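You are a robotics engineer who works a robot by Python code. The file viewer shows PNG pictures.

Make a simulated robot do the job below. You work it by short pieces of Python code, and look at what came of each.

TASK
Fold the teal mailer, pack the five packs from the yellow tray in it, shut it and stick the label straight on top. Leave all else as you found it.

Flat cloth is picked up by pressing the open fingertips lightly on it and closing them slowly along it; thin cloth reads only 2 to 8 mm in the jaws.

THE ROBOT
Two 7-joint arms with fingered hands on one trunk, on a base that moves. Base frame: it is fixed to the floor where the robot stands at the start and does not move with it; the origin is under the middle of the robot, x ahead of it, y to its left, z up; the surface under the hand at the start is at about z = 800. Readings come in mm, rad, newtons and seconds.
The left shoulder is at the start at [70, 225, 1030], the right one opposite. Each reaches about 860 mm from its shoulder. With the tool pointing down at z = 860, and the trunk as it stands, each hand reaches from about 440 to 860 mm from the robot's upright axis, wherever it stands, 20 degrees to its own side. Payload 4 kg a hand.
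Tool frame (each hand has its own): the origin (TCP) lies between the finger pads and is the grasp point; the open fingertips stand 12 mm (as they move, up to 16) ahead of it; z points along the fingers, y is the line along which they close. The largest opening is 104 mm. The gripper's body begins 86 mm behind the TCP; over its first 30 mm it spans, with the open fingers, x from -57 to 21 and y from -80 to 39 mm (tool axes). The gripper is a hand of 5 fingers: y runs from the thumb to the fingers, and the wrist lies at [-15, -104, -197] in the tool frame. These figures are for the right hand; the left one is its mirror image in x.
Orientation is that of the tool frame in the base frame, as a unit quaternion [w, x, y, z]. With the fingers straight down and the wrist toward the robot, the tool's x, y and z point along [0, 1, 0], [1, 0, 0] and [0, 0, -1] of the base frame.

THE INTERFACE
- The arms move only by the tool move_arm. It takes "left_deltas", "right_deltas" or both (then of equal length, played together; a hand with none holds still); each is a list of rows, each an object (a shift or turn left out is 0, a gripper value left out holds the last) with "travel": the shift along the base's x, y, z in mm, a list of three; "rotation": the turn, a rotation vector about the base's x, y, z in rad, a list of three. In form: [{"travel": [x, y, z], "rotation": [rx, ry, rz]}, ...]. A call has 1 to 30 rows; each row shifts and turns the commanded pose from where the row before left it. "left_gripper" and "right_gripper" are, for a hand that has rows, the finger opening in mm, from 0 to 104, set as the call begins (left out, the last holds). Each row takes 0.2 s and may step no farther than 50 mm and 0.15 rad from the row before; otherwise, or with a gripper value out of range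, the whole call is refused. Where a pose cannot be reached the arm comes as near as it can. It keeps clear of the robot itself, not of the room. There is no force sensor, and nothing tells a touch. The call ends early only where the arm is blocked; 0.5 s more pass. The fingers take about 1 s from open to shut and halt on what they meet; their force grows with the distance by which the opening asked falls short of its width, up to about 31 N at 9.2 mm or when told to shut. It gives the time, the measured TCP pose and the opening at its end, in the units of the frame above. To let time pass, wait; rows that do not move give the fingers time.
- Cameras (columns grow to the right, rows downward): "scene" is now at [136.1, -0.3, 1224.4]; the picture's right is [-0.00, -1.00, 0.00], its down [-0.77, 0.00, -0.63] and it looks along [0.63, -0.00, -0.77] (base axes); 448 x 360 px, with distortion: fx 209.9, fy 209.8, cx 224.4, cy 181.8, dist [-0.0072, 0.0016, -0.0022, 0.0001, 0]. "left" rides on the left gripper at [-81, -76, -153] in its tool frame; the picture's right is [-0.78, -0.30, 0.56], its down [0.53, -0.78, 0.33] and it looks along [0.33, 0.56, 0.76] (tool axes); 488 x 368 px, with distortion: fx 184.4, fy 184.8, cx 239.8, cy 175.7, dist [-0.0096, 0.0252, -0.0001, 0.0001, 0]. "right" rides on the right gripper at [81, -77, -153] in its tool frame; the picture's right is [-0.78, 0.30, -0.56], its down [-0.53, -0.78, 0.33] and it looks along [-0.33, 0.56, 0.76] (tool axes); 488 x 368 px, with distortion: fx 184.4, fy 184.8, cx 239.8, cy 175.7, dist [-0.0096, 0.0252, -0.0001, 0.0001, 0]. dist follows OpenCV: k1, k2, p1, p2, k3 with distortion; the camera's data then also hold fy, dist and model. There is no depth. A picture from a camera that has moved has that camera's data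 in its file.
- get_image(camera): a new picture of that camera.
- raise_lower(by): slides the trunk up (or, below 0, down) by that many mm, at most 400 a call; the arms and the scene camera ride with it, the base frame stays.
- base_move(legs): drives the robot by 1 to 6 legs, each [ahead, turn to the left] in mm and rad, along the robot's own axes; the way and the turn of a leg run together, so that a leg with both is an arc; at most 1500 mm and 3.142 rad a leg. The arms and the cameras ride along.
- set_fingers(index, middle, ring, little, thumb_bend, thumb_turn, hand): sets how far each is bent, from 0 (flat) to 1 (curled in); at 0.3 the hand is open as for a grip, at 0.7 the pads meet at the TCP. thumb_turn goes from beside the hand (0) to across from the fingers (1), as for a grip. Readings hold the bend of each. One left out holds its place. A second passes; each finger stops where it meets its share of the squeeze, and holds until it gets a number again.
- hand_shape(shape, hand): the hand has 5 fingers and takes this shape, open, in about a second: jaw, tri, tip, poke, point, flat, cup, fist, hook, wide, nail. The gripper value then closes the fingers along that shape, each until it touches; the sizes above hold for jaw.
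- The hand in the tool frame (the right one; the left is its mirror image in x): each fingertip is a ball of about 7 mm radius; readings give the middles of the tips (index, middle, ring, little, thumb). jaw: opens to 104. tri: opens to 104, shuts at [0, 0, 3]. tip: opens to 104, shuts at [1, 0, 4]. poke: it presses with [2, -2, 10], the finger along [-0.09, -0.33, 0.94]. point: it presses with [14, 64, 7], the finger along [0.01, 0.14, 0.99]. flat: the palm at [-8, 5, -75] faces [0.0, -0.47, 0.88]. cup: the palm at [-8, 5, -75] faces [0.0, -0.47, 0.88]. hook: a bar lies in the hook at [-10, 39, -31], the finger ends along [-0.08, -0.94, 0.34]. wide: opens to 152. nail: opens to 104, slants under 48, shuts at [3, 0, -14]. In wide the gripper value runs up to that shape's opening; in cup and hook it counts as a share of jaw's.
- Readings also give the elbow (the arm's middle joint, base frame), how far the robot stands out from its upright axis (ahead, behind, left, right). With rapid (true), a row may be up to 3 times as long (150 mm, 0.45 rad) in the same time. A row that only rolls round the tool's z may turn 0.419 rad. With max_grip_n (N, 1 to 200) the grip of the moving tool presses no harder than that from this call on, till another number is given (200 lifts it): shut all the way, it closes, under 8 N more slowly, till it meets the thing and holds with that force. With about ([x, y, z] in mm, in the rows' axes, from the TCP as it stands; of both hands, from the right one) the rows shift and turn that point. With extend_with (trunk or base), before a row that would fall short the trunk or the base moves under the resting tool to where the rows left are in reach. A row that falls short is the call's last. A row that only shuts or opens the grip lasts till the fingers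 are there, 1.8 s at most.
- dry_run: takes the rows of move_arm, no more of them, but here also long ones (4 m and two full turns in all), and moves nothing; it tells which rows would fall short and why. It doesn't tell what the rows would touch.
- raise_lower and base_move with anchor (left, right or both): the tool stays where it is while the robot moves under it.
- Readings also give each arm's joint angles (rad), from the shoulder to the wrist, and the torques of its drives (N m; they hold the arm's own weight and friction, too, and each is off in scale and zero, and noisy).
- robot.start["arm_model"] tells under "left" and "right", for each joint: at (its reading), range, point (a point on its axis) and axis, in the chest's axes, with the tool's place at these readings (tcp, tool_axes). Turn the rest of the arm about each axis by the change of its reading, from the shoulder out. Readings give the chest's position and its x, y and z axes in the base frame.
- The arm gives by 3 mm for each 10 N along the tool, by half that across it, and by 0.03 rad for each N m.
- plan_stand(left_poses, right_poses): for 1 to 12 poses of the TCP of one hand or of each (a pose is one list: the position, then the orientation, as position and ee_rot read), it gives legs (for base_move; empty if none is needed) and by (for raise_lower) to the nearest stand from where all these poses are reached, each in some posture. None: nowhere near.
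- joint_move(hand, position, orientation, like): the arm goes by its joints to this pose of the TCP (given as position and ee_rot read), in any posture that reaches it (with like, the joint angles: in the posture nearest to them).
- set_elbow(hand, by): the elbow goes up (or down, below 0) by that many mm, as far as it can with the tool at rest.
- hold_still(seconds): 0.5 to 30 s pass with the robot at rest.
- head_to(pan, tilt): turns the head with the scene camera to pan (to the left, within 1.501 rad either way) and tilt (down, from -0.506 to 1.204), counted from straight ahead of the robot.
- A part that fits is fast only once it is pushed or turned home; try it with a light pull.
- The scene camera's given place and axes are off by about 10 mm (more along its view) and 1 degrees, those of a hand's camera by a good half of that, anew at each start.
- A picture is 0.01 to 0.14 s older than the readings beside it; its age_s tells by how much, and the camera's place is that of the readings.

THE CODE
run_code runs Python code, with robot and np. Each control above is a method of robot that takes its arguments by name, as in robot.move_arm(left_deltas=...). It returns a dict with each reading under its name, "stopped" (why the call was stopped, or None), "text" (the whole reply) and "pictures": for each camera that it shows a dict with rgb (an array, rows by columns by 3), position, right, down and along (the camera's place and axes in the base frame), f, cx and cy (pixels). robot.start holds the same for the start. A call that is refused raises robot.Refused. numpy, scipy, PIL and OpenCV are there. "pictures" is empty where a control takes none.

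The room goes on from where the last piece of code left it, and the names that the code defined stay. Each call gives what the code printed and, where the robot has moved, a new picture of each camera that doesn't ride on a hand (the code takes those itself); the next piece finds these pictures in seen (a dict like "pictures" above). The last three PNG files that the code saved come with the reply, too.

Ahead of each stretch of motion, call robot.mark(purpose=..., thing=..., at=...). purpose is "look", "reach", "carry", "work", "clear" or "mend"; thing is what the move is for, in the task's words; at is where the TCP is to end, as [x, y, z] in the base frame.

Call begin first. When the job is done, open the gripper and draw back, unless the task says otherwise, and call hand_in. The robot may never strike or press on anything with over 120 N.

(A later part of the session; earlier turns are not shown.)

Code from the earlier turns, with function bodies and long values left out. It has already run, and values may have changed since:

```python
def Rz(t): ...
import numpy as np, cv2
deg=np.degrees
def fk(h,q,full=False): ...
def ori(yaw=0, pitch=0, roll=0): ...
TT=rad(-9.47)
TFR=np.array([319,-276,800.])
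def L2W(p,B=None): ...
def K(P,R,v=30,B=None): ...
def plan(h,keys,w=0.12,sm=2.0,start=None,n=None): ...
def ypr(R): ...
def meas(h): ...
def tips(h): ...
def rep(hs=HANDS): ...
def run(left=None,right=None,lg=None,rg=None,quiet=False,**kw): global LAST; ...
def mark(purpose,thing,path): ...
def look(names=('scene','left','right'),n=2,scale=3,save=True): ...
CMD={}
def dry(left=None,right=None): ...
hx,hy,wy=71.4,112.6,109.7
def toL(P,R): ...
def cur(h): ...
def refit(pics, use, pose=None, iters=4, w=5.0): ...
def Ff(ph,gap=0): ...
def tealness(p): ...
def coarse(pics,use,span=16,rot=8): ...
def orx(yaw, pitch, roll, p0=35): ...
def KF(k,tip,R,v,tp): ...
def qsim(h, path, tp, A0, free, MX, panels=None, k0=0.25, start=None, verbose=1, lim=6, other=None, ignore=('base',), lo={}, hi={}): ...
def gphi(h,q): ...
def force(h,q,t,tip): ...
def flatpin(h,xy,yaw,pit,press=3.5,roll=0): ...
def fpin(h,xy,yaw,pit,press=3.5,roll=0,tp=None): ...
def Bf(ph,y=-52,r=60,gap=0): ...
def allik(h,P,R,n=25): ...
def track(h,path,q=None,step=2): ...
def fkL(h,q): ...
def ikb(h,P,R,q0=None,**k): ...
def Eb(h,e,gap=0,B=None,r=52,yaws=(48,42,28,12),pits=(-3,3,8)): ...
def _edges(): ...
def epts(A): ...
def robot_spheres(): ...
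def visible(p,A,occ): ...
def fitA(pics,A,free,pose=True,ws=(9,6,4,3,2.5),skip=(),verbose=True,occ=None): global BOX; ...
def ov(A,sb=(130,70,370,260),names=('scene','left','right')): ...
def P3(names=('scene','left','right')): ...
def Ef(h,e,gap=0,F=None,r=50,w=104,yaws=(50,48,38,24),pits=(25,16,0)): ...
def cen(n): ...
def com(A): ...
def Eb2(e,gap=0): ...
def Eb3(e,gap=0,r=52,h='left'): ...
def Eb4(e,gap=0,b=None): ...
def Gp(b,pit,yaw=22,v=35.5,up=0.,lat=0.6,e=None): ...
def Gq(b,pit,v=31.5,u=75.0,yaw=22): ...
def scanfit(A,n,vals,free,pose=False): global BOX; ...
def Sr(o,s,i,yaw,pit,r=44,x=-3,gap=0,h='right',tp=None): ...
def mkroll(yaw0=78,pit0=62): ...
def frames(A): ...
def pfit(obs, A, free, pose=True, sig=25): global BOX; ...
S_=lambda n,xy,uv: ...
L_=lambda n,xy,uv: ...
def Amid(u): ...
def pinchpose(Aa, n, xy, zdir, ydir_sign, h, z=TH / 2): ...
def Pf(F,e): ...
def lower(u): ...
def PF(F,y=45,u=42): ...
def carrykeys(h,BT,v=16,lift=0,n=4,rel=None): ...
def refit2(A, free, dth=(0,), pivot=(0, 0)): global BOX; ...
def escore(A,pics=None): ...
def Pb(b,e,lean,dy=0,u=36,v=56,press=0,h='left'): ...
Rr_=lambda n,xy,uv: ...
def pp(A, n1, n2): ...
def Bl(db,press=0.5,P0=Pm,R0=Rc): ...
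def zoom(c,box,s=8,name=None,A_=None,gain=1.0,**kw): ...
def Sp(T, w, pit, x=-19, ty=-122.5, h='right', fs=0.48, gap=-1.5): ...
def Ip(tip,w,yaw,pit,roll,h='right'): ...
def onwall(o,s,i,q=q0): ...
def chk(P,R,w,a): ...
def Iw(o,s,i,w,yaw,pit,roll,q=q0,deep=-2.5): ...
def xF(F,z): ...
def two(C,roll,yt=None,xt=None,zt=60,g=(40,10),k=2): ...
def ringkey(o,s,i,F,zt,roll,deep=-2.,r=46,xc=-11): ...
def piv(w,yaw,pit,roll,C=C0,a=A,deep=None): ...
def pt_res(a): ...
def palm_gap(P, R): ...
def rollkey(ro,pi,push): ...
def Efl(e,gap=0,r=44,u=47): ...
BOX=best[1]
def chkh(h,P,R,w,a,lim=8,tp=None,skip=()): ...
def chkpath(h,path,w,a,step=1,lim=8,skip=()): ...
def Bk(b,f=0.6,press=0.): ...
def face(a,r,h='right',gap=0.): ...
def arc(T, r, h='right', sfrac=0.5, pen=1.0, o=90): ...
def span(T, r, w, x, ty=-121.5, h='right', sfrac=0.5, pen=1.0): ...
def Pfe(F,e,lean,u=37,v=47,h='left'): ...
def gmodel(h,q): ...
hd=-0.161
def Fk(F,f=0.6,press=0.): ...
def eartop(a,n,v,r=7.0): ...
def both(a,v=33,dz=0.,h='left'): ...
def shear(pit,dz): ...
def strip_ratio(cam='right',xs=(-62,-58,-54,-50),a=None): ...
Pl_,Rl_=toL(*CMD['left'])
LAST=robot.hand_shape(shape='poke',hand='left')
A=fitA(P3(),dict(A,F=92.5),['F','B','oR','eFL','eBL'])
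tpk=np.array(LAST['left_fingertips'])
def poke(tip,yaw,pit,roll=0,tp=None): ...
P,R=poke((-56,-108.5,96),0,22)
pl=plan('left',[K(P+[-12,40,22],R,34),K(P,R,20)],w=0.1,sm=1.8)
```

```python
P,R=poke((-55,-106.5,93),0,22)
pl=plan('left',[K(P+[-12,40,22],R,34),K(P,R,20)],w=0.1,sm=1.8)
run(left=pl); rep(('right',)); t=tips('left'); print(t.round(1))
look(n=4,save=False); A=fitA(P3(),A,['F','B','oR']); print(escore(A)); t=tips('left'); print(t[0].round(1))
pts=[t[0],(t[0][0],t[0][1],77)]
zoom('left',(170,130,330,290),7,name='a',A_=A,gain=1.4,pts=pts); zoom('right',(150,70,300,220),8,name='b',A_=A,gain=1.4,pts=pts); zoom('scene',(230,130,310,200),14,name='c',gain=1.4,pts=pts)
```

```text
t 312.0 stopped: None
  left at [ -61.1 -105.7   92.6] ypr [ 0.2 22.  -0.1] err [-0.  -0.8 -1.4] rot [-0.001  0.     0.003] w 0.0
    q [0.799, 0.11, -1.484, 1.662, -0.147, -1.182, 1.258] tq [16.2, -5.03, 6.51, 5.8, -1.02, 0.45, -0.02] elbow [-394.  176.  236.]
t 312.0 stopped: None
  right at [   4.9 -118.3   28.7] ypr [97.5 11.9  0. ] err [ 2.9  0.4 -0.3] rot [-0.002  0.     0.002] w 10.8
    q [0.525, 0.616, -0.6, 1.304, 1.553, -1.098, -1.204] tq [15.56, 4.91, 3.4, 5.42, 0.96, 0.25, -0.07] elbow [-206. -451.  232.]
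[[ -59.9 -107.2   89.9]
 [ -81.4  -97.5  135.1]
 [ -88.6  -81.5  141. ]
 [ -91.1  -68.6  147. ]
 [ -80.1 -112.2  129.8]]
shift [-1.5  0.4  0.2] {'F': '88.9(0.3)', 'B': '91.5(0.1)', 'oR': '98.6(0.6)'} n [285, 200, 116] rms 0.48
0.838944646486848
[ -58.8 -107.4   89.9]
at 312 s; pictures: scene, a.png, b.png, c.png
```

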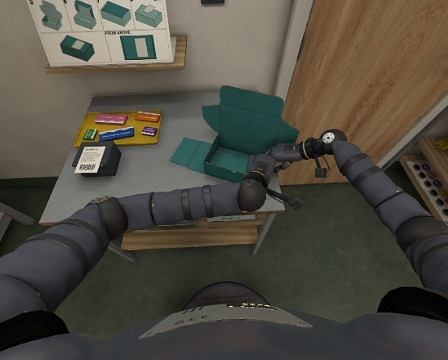

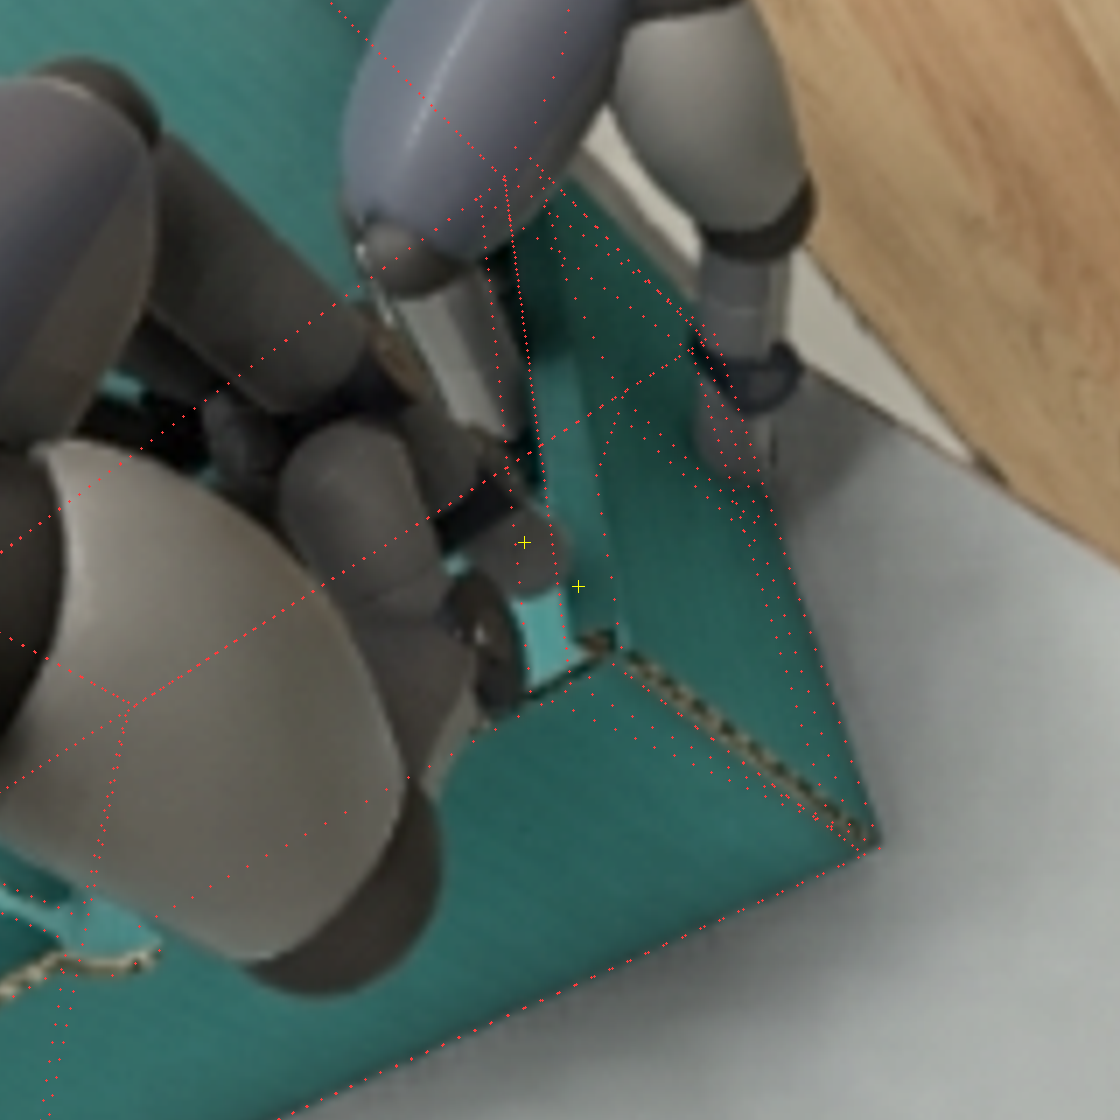

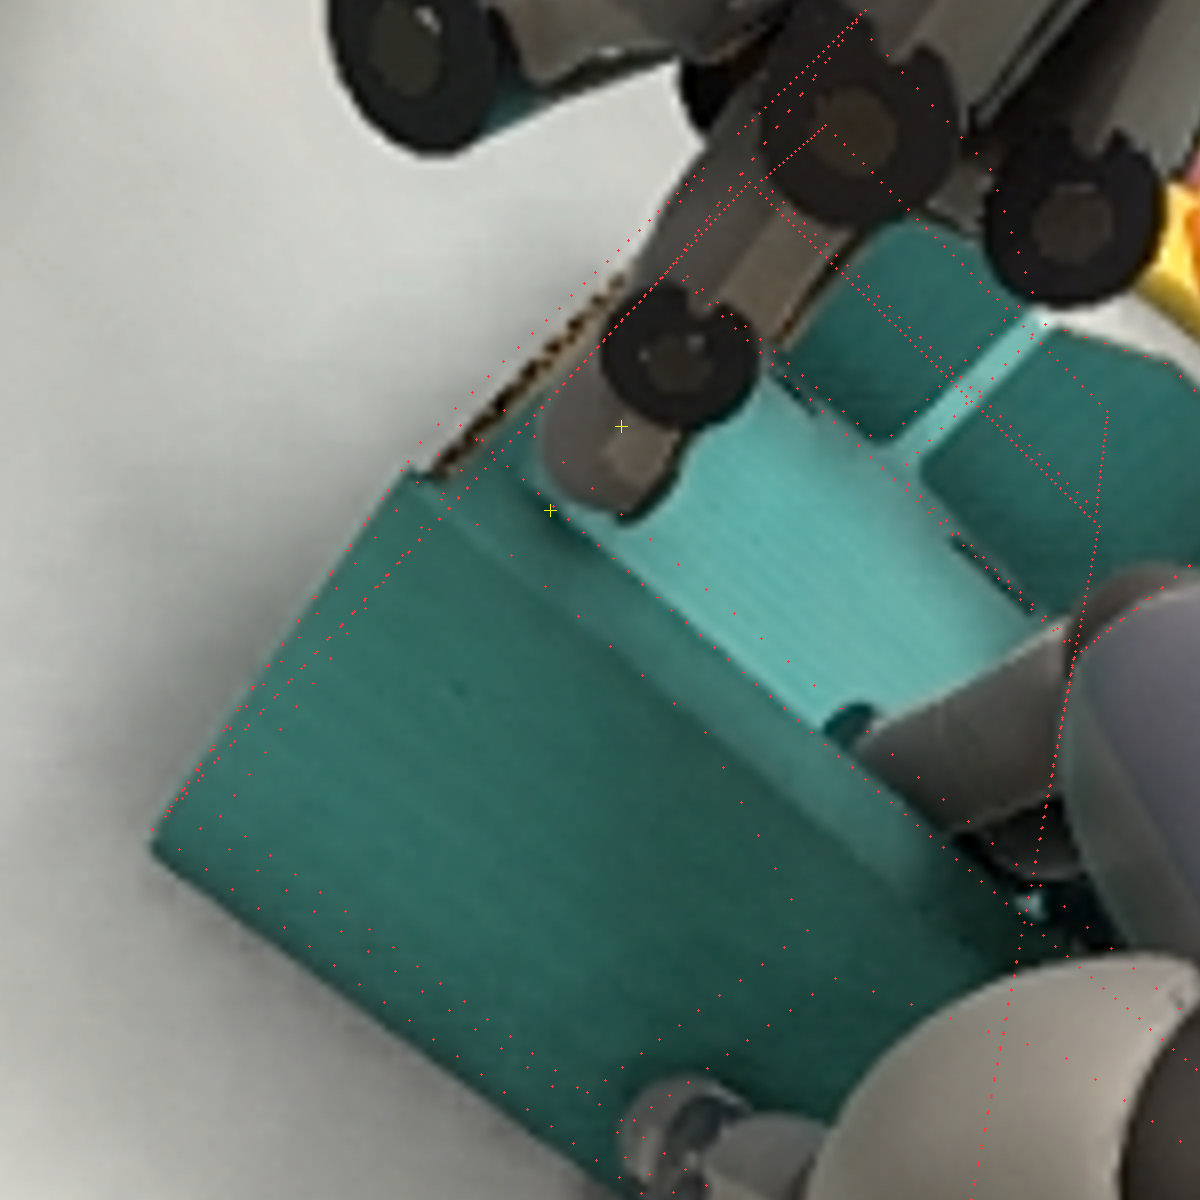

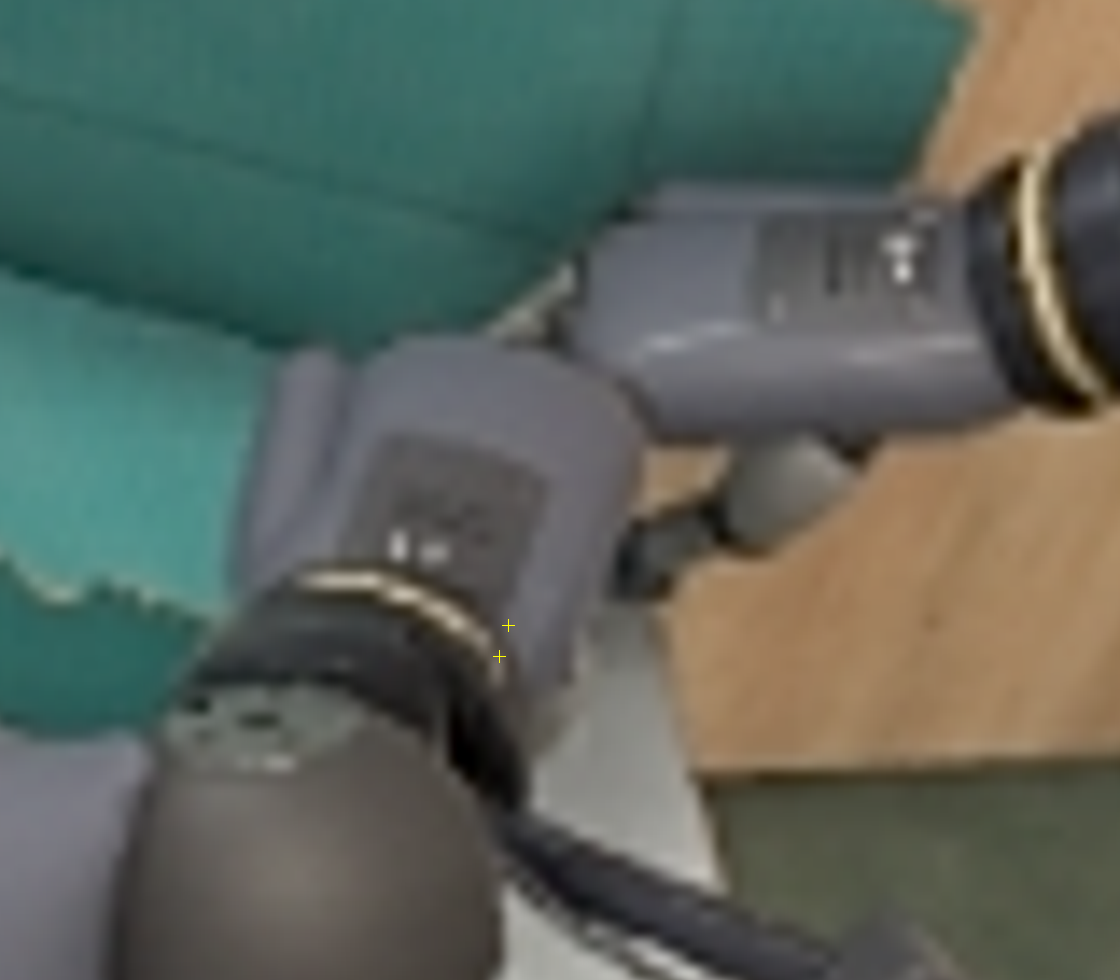

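```python
A.update(F=92.8,oR=89.5)
Pl_,Rl_=toL(*CMD['left']); tq0=np.array(LAST['left_joint torques']); z0=meas('left')[0][2]
def wrench(h,tq0,q=None):
    q=LAST[h+'_joint angles']; p,R,ax,pt=fk(h,q,True); Jv=np.cross(ax,(p-pt)/1000); d=np.array(LAST[h+'_joint torques'])-tq0
    Rb=Rz(BOX[3]-hd); W=np.diag(1/np.array([1.2,1.2,0.6,0.6,0.25,0.25,0.08])); Aa=np.r_[W@np.c_[Jv@Rb,ax@Rb],np.diag([1/40,1/40,1/80,2,2,2])]
    return np.linalg.lstsq(Aa,np.r_[-W@d,np.zeros(6)],rcond=None)[0][:3].round(1)
pl=plan('left',[K(Pl_+[2,-0.5,-7],Rl_,6),K(Pl_+[2,-0.5,-21],Rl_,5)],sm=1)
mark('work','teal mailer: press the top of the right wall down',[K(Pl_+[2,0,-9],Rl_)[:2]]); run(left=pl); rep(('right',)); print(wrench('left',tq0),tips('left')[0].round(1),LAST['left_fingertips'][0])
look(n=6,save=False); zoom('left',(210,160,310,260),10,name='a',gain=1.8); zoom('right',(170,90,270,190),10,name='b',gain=1.6)
```

```text
t 313.5 stopped: None
  left at [ -57.  -108.8   86.1] ypr [-0.4 23.1 -0.7] err [ 1.  -3.3 13.1] rot [-0.012 -0.018 -0.004] w 0.0
    q [0.792, 0.105, -1.499, 1.632, -0.182, -1.145, 1.292] tq [3.74, 3.55, -0.93, -2.82, 1.75, -0.95, -0.24] elbow [-392.  176.  236.]
t 313.5 stopped: None
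  right at [   5.6 -120.2   28.8] ypr [97.  11.8 -0.2] err [ 2.6 -1.  -0.2] rot [-0.003 -0.004 -0.002] w 10.7
    q [0.525, 0.614, -0.6, 1.295, 1.552, -1.094, -1.21] tq [15.86, 4.0, 3.48, 7.86, 1.74, -0.37, 0.21] elbow [-206. -450.  235.]
[-3.9 -0.6 28.5] [ -55.4 -111.1   83.5] [-2.2, 0.4, 3.0]
at 313 s; pictures: scene, a.png, b.png
```

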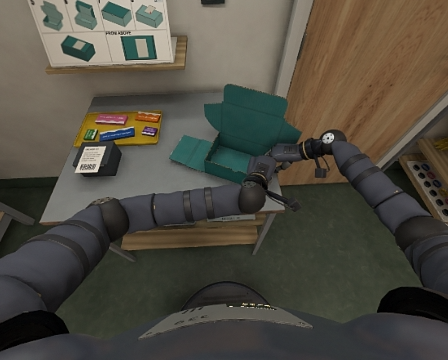

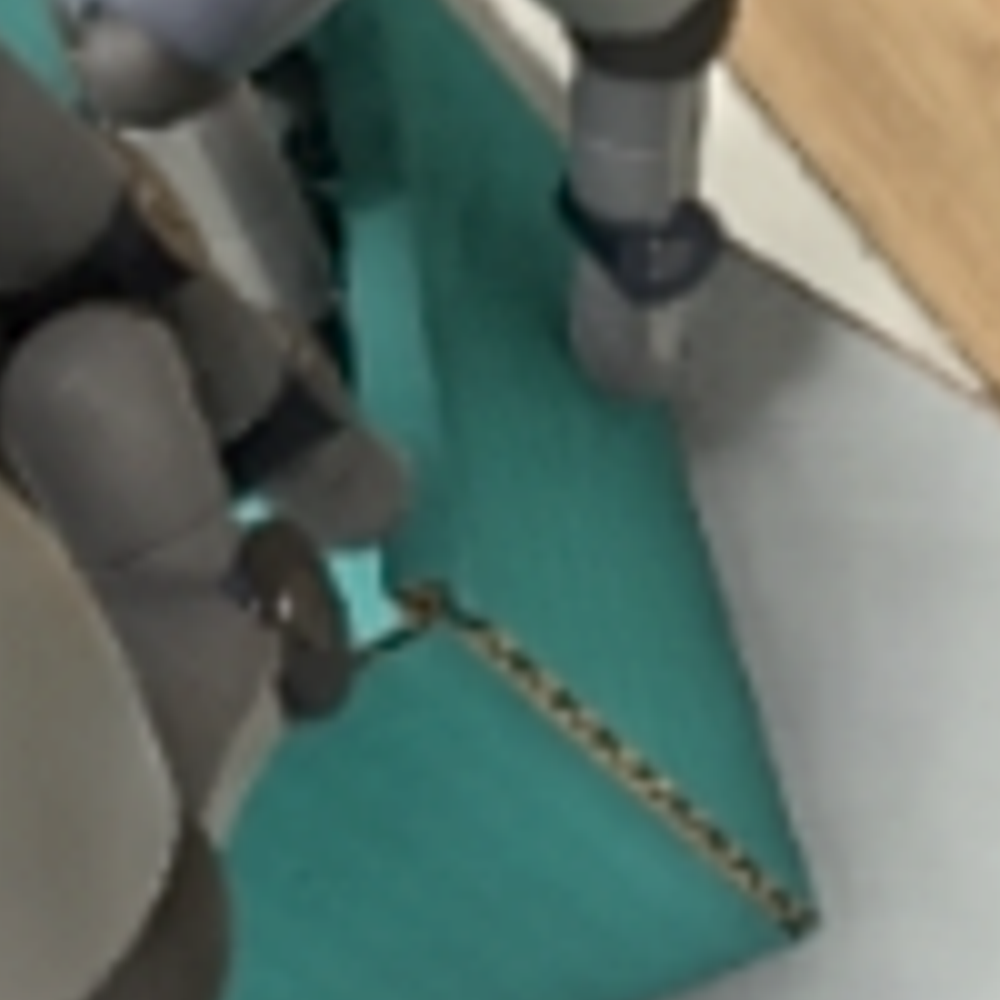

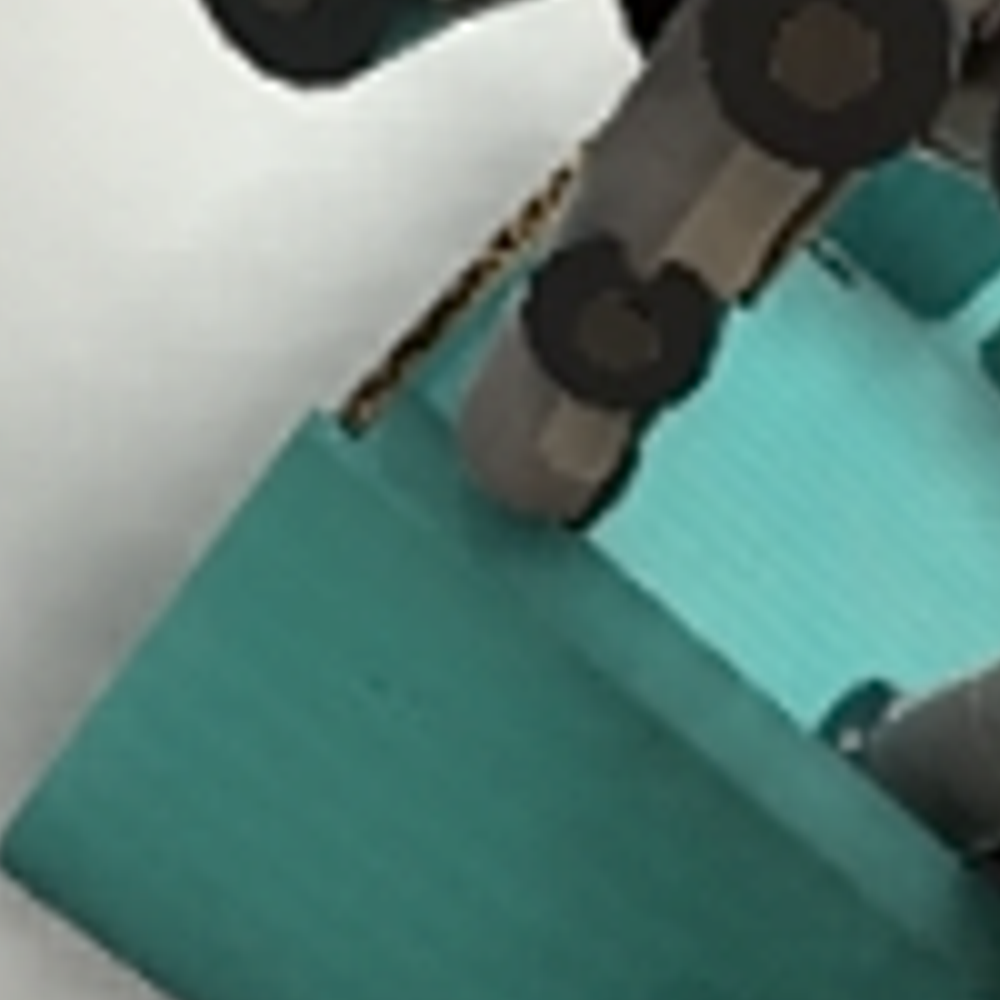

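```python
Pl_,Rl_=toL(*CMD['left'])
run(left=plan('left',[K(Pl_+[-0.5,2,-6],Rl_,4)],sm=1)); print(wrench('left',tq0),tips('left')[0].round(1))
run(right=[CMD['right']]*2,rg=0,max_grip_n=9); rep(('left',)); print(wrench('left',tq0),tips('left')[0].round(1),tips('right').round(1))
look(n=6,save=False); zoom('left',(210,160,310,260),10,name='a',gain=1.8); zoom('right',(170,90,270,190),10,name='b',gain=1.6); zoom('scene',(160,70,320,220),7,name='c',gain=1.3)
```

```text
t 314.4 stopped: None
  left at [ -58.9 -107.3   84.6] ypr [-0.5 23.6 -0.7] err [-0.5 -3.7 17.6] rot [-0.013 -0.027 -0.004] w 0.0
    q [0.785, 0.112, -1.499, 1.635, -0.194, -1.136, 1.299] tq [0.12, 6.23, -3.68, -5.57, 2.55, -1.47, -0.39] elbow [-393.  176.  232.]
[-4.3 -0.9 37.5] [ -55.3 -108.8   82. ]
t 315.3 stopped: None
  right at [   3.4 -119.5   29.7] ypr [97.2 11.8 -0.2] err [ 0.4 -0.3  0.7] rot [-0.002 -0.004  0.002] w 11.1
    q [0.525, 0.614, -0.6, 1.299, 1.552, -1.096, -1.208] tq [16.27, 5.01, 3.69, 6.97, 1.48, 0.06, 0.12] elbow [-206. -450.  235.]
t 315.3 stopped: None
  left at [ -58.6 -106.5   84.4] ypr [-0.4 23.5 -0.7] err [-0.2 -2.9 17.4] rot [-0.012 -0.026 -0.003] w 0.0
    q [0.784, 0.112, -1.499, 1.63, -0.195, -1.134, 1.299] tq [0.67, 3.85, -3.83, -4.26, 2.74, -1.15, -0.34] elbow [-393.  176.  232.]
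[-2.7  1.3 35.3] [ -56.3 -108.3   82.3] [[  -4.5 -103.1   29.7]
 [  11.6 -101.8   30.1]
 [  28.2 -100.8   33.5]
 [  42.8 -102.8   44.8]
 [   4.7 -123.2   27.3]]
at 315 s; pictures: scene, a.png, b.png, c.png
```

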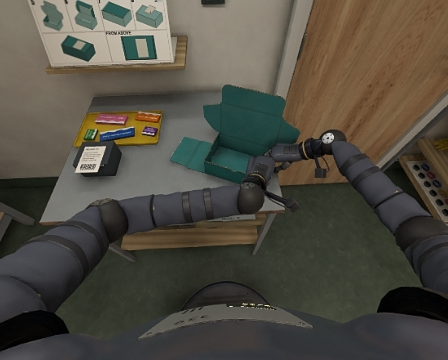

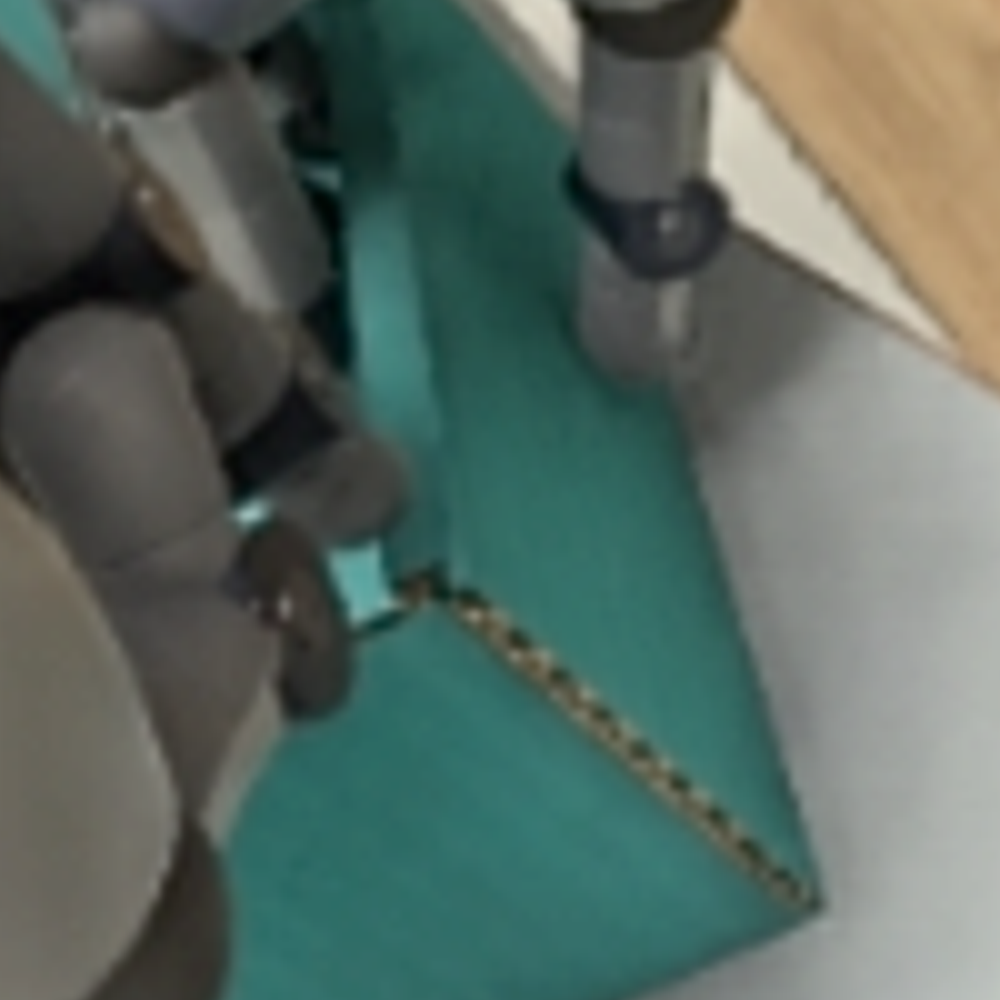

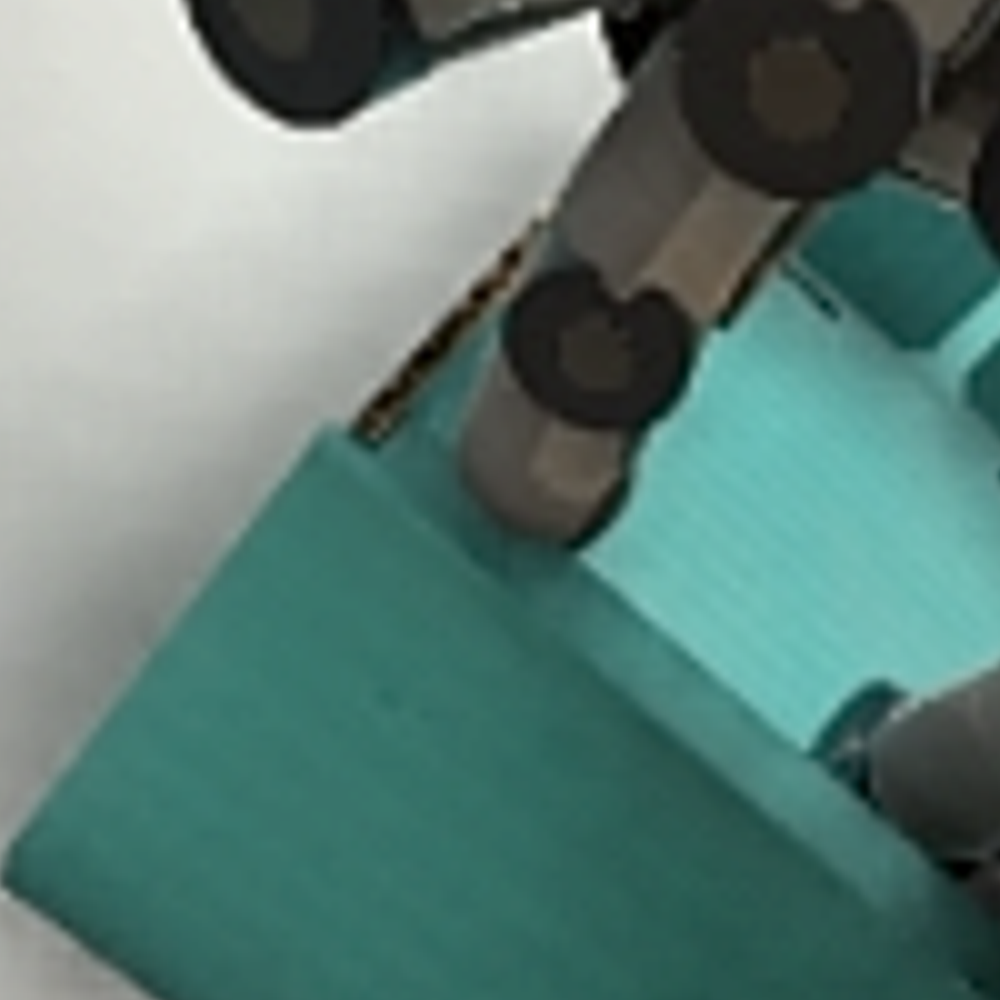

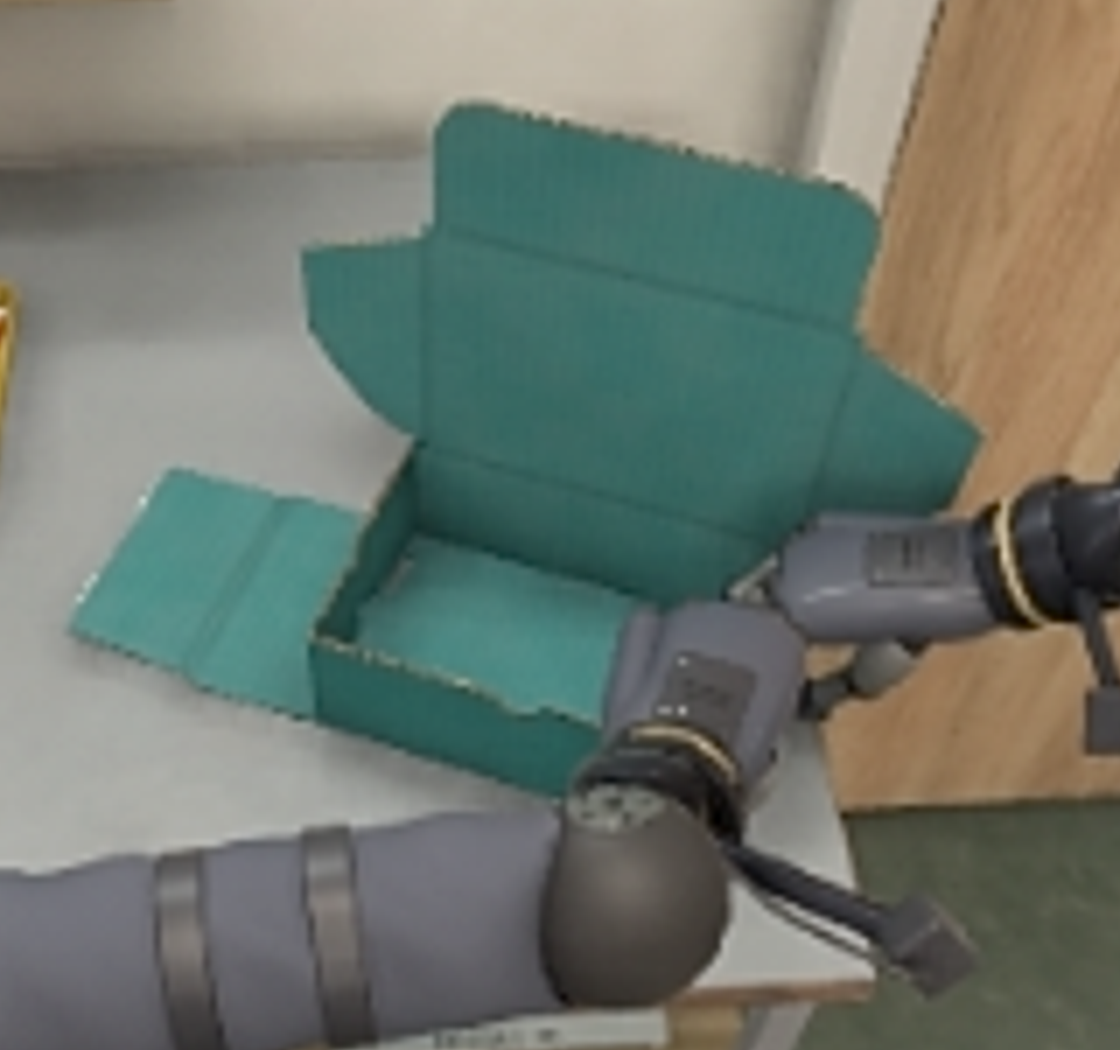

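```python
Pl_,Rl_=toL(*CMD['left'])
pl=plan('left',[K(Pl_+[0,0,24],Rl_,14),K(Pl_+[-6,20,44],Rl_,26),K((-40,50,118),ori(4,12,0),36)],w=0.1,sm=1.6)
dry(left=pl); mark('clear','teal mailer: top of the right wall',pl); run(left=pl)
look(('left',),n=8,save=False); zoom('left',(370,90,488,220),8,name='a',gain=2.6)
mark('work','teal mailer: check that the right wall holds',[CMD['right']])
run(right=[CMD['right']],rg=32,max_grip_n=200); print(tips('right').round(1))
look(n=8,save=False); zoom('left',(370,90,488,220),8,name='b',gain=2.6); zoom('scene',(160,70,320,220),7,name='c',gain=1.3)
```

```text
dry 9 rows: every row is in reach
t 317.5 stopped: None
  left at [-39.8  49.4 116.8] ypr [ 3.9 12.2 -0.2] err [ 0.2 -0.6 -1.2] rot [-0.004 -0.004 -0.002] w 0.0
    q [0.974, 0.396, -1.37, 1.705, 0.293, -1.096, 1.079] tq [19.33, 0.04, 8.31, 4.36, -0.83, 0.58, -0.02] elbow [-406.  269.  292.]
t 319.5 stopped: None
  right at [   4.8 -119.5   31. ] ypr [97.1 12.  -0. ] err [ 1.8 -0.4  2. ] rot [ 0.001 -0.001  0.   ] w 31.9
    q [0.524, 0.621, -0.599, 1.312, 1.555, -1.098, -1.201] tq [14.67, 5.77, 3.3, 5.12, 0.79, 0.29, 0.02] elbow [-207. -449.  234.]
[[  -4.3  -97.3   31.6]
 [  12.7  -94.6   31.5]
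 [  28.6  -92.8   35.8]
 [  44.2  -90.9   48.6]
 [   7.1 -140.9   23.6]]
at 320 s; pictures: scene, a.png, b.png, c.png
```

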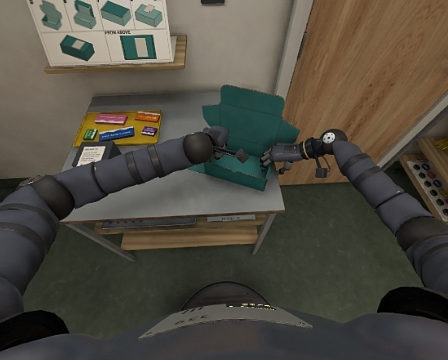

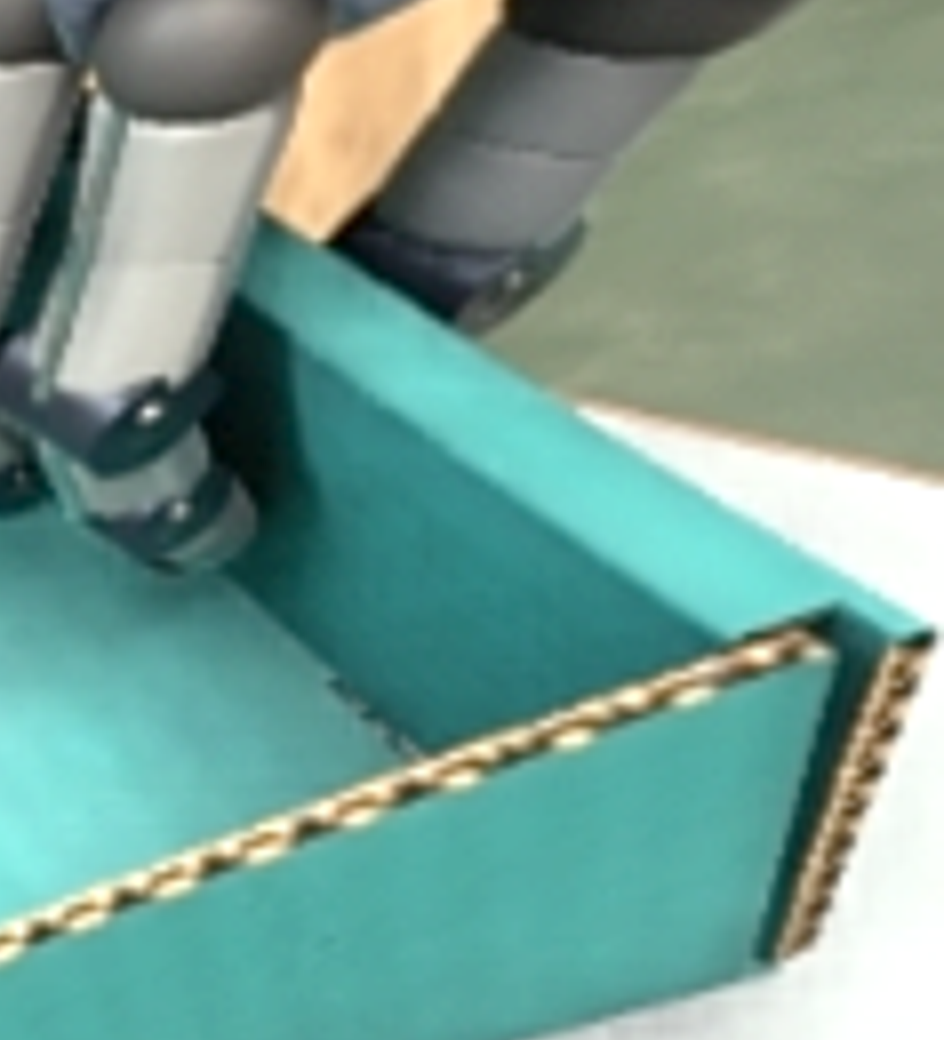

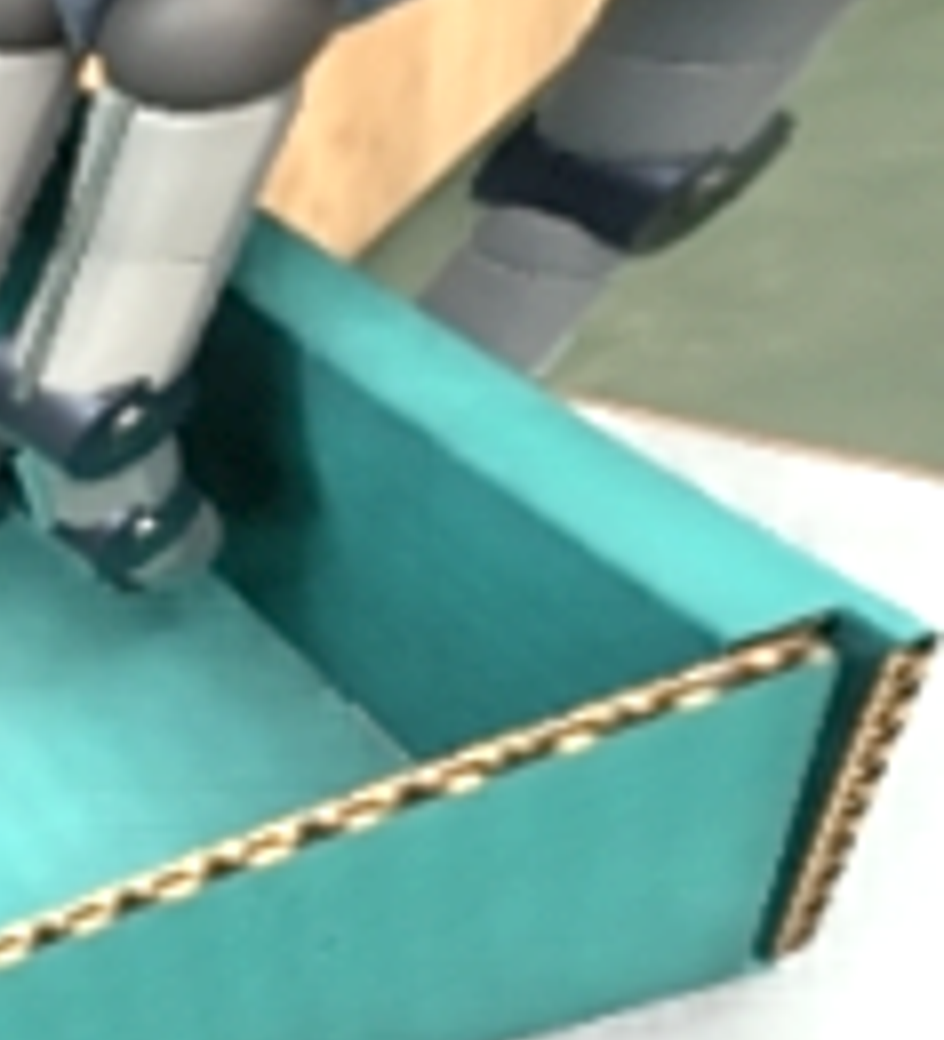

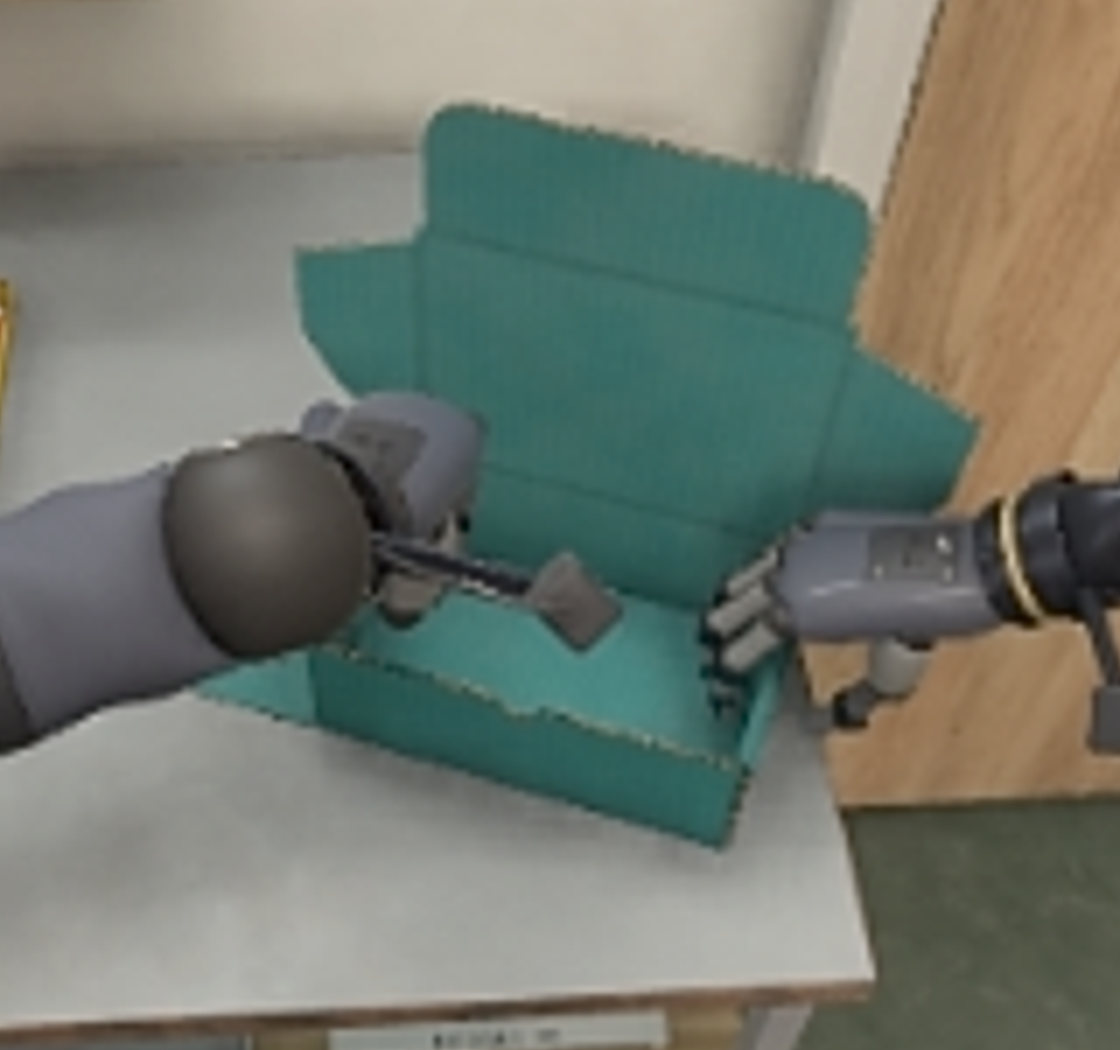

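```python
A.update(sR=90.,iR=90.,oR=90.,F=92.,B=91.)
A=refit2(A,['F','B','lid','tuck','wL','wR','eFL','eBL','oR'],dth=(-2,0,2),pivot=(0,-110)); print(escore(A),BOX,deg(BOX[3])); ov(A)
print('table frame',[((L2W((x,y,0))-TFR)@Rz(TT))[:2].round() for x,y in ((-hx,-hy),(hx,-hy),(hx,hy),(-hx,hy))])
print({k:v for k,v in LAST.items() if 'left' not in k and 'right' not in k and k not in('text','pictures')})
```

```text
-2 -32.7 0.909
0 -32.7 0.912
2 -32.8 0.911
shift [-0.2 -0.6 -0.1] {'F': '92.2(0.2)', 'B': '91.5(0.6)', 'lid': '-1.0(0.9)', 'tuck': '-2.2(1.2)', 'wL': '0.1(0.8)', 'wR': '4.0(2.3)', 'eFL': '81.6(1.3)', 'eBL': '76.9(2.5)', 'oR': '89.9(0.3)'} n [253, 207, 229] rms 0.42
0.913242939375783 [ 521.214 -172.682  800.5     -0.573] -32.83783476498753
table frame [array([72., 60.]), array([203.,   3.]), array([293., 210.]), array([162., 267.])]
{'stopped': None, 'time': 319.5, 'robot x, y, heading': [-49.1, 5.7, -0.161], 'stands out': [616.0, 270.0, 400.0, 485.0], 'chest position': [-49.8, 2.4, 1264.3], 'chest axes': [[0.9865, -0.1639, -0.0002], [0.1639, 0.9865, 0.0001], [0.0002, -0.0001, 1.0]], 'head pan, tilt': [-0.051, 0.998]}
at 320 s; pictures: scene.png, left.png, right.png
```

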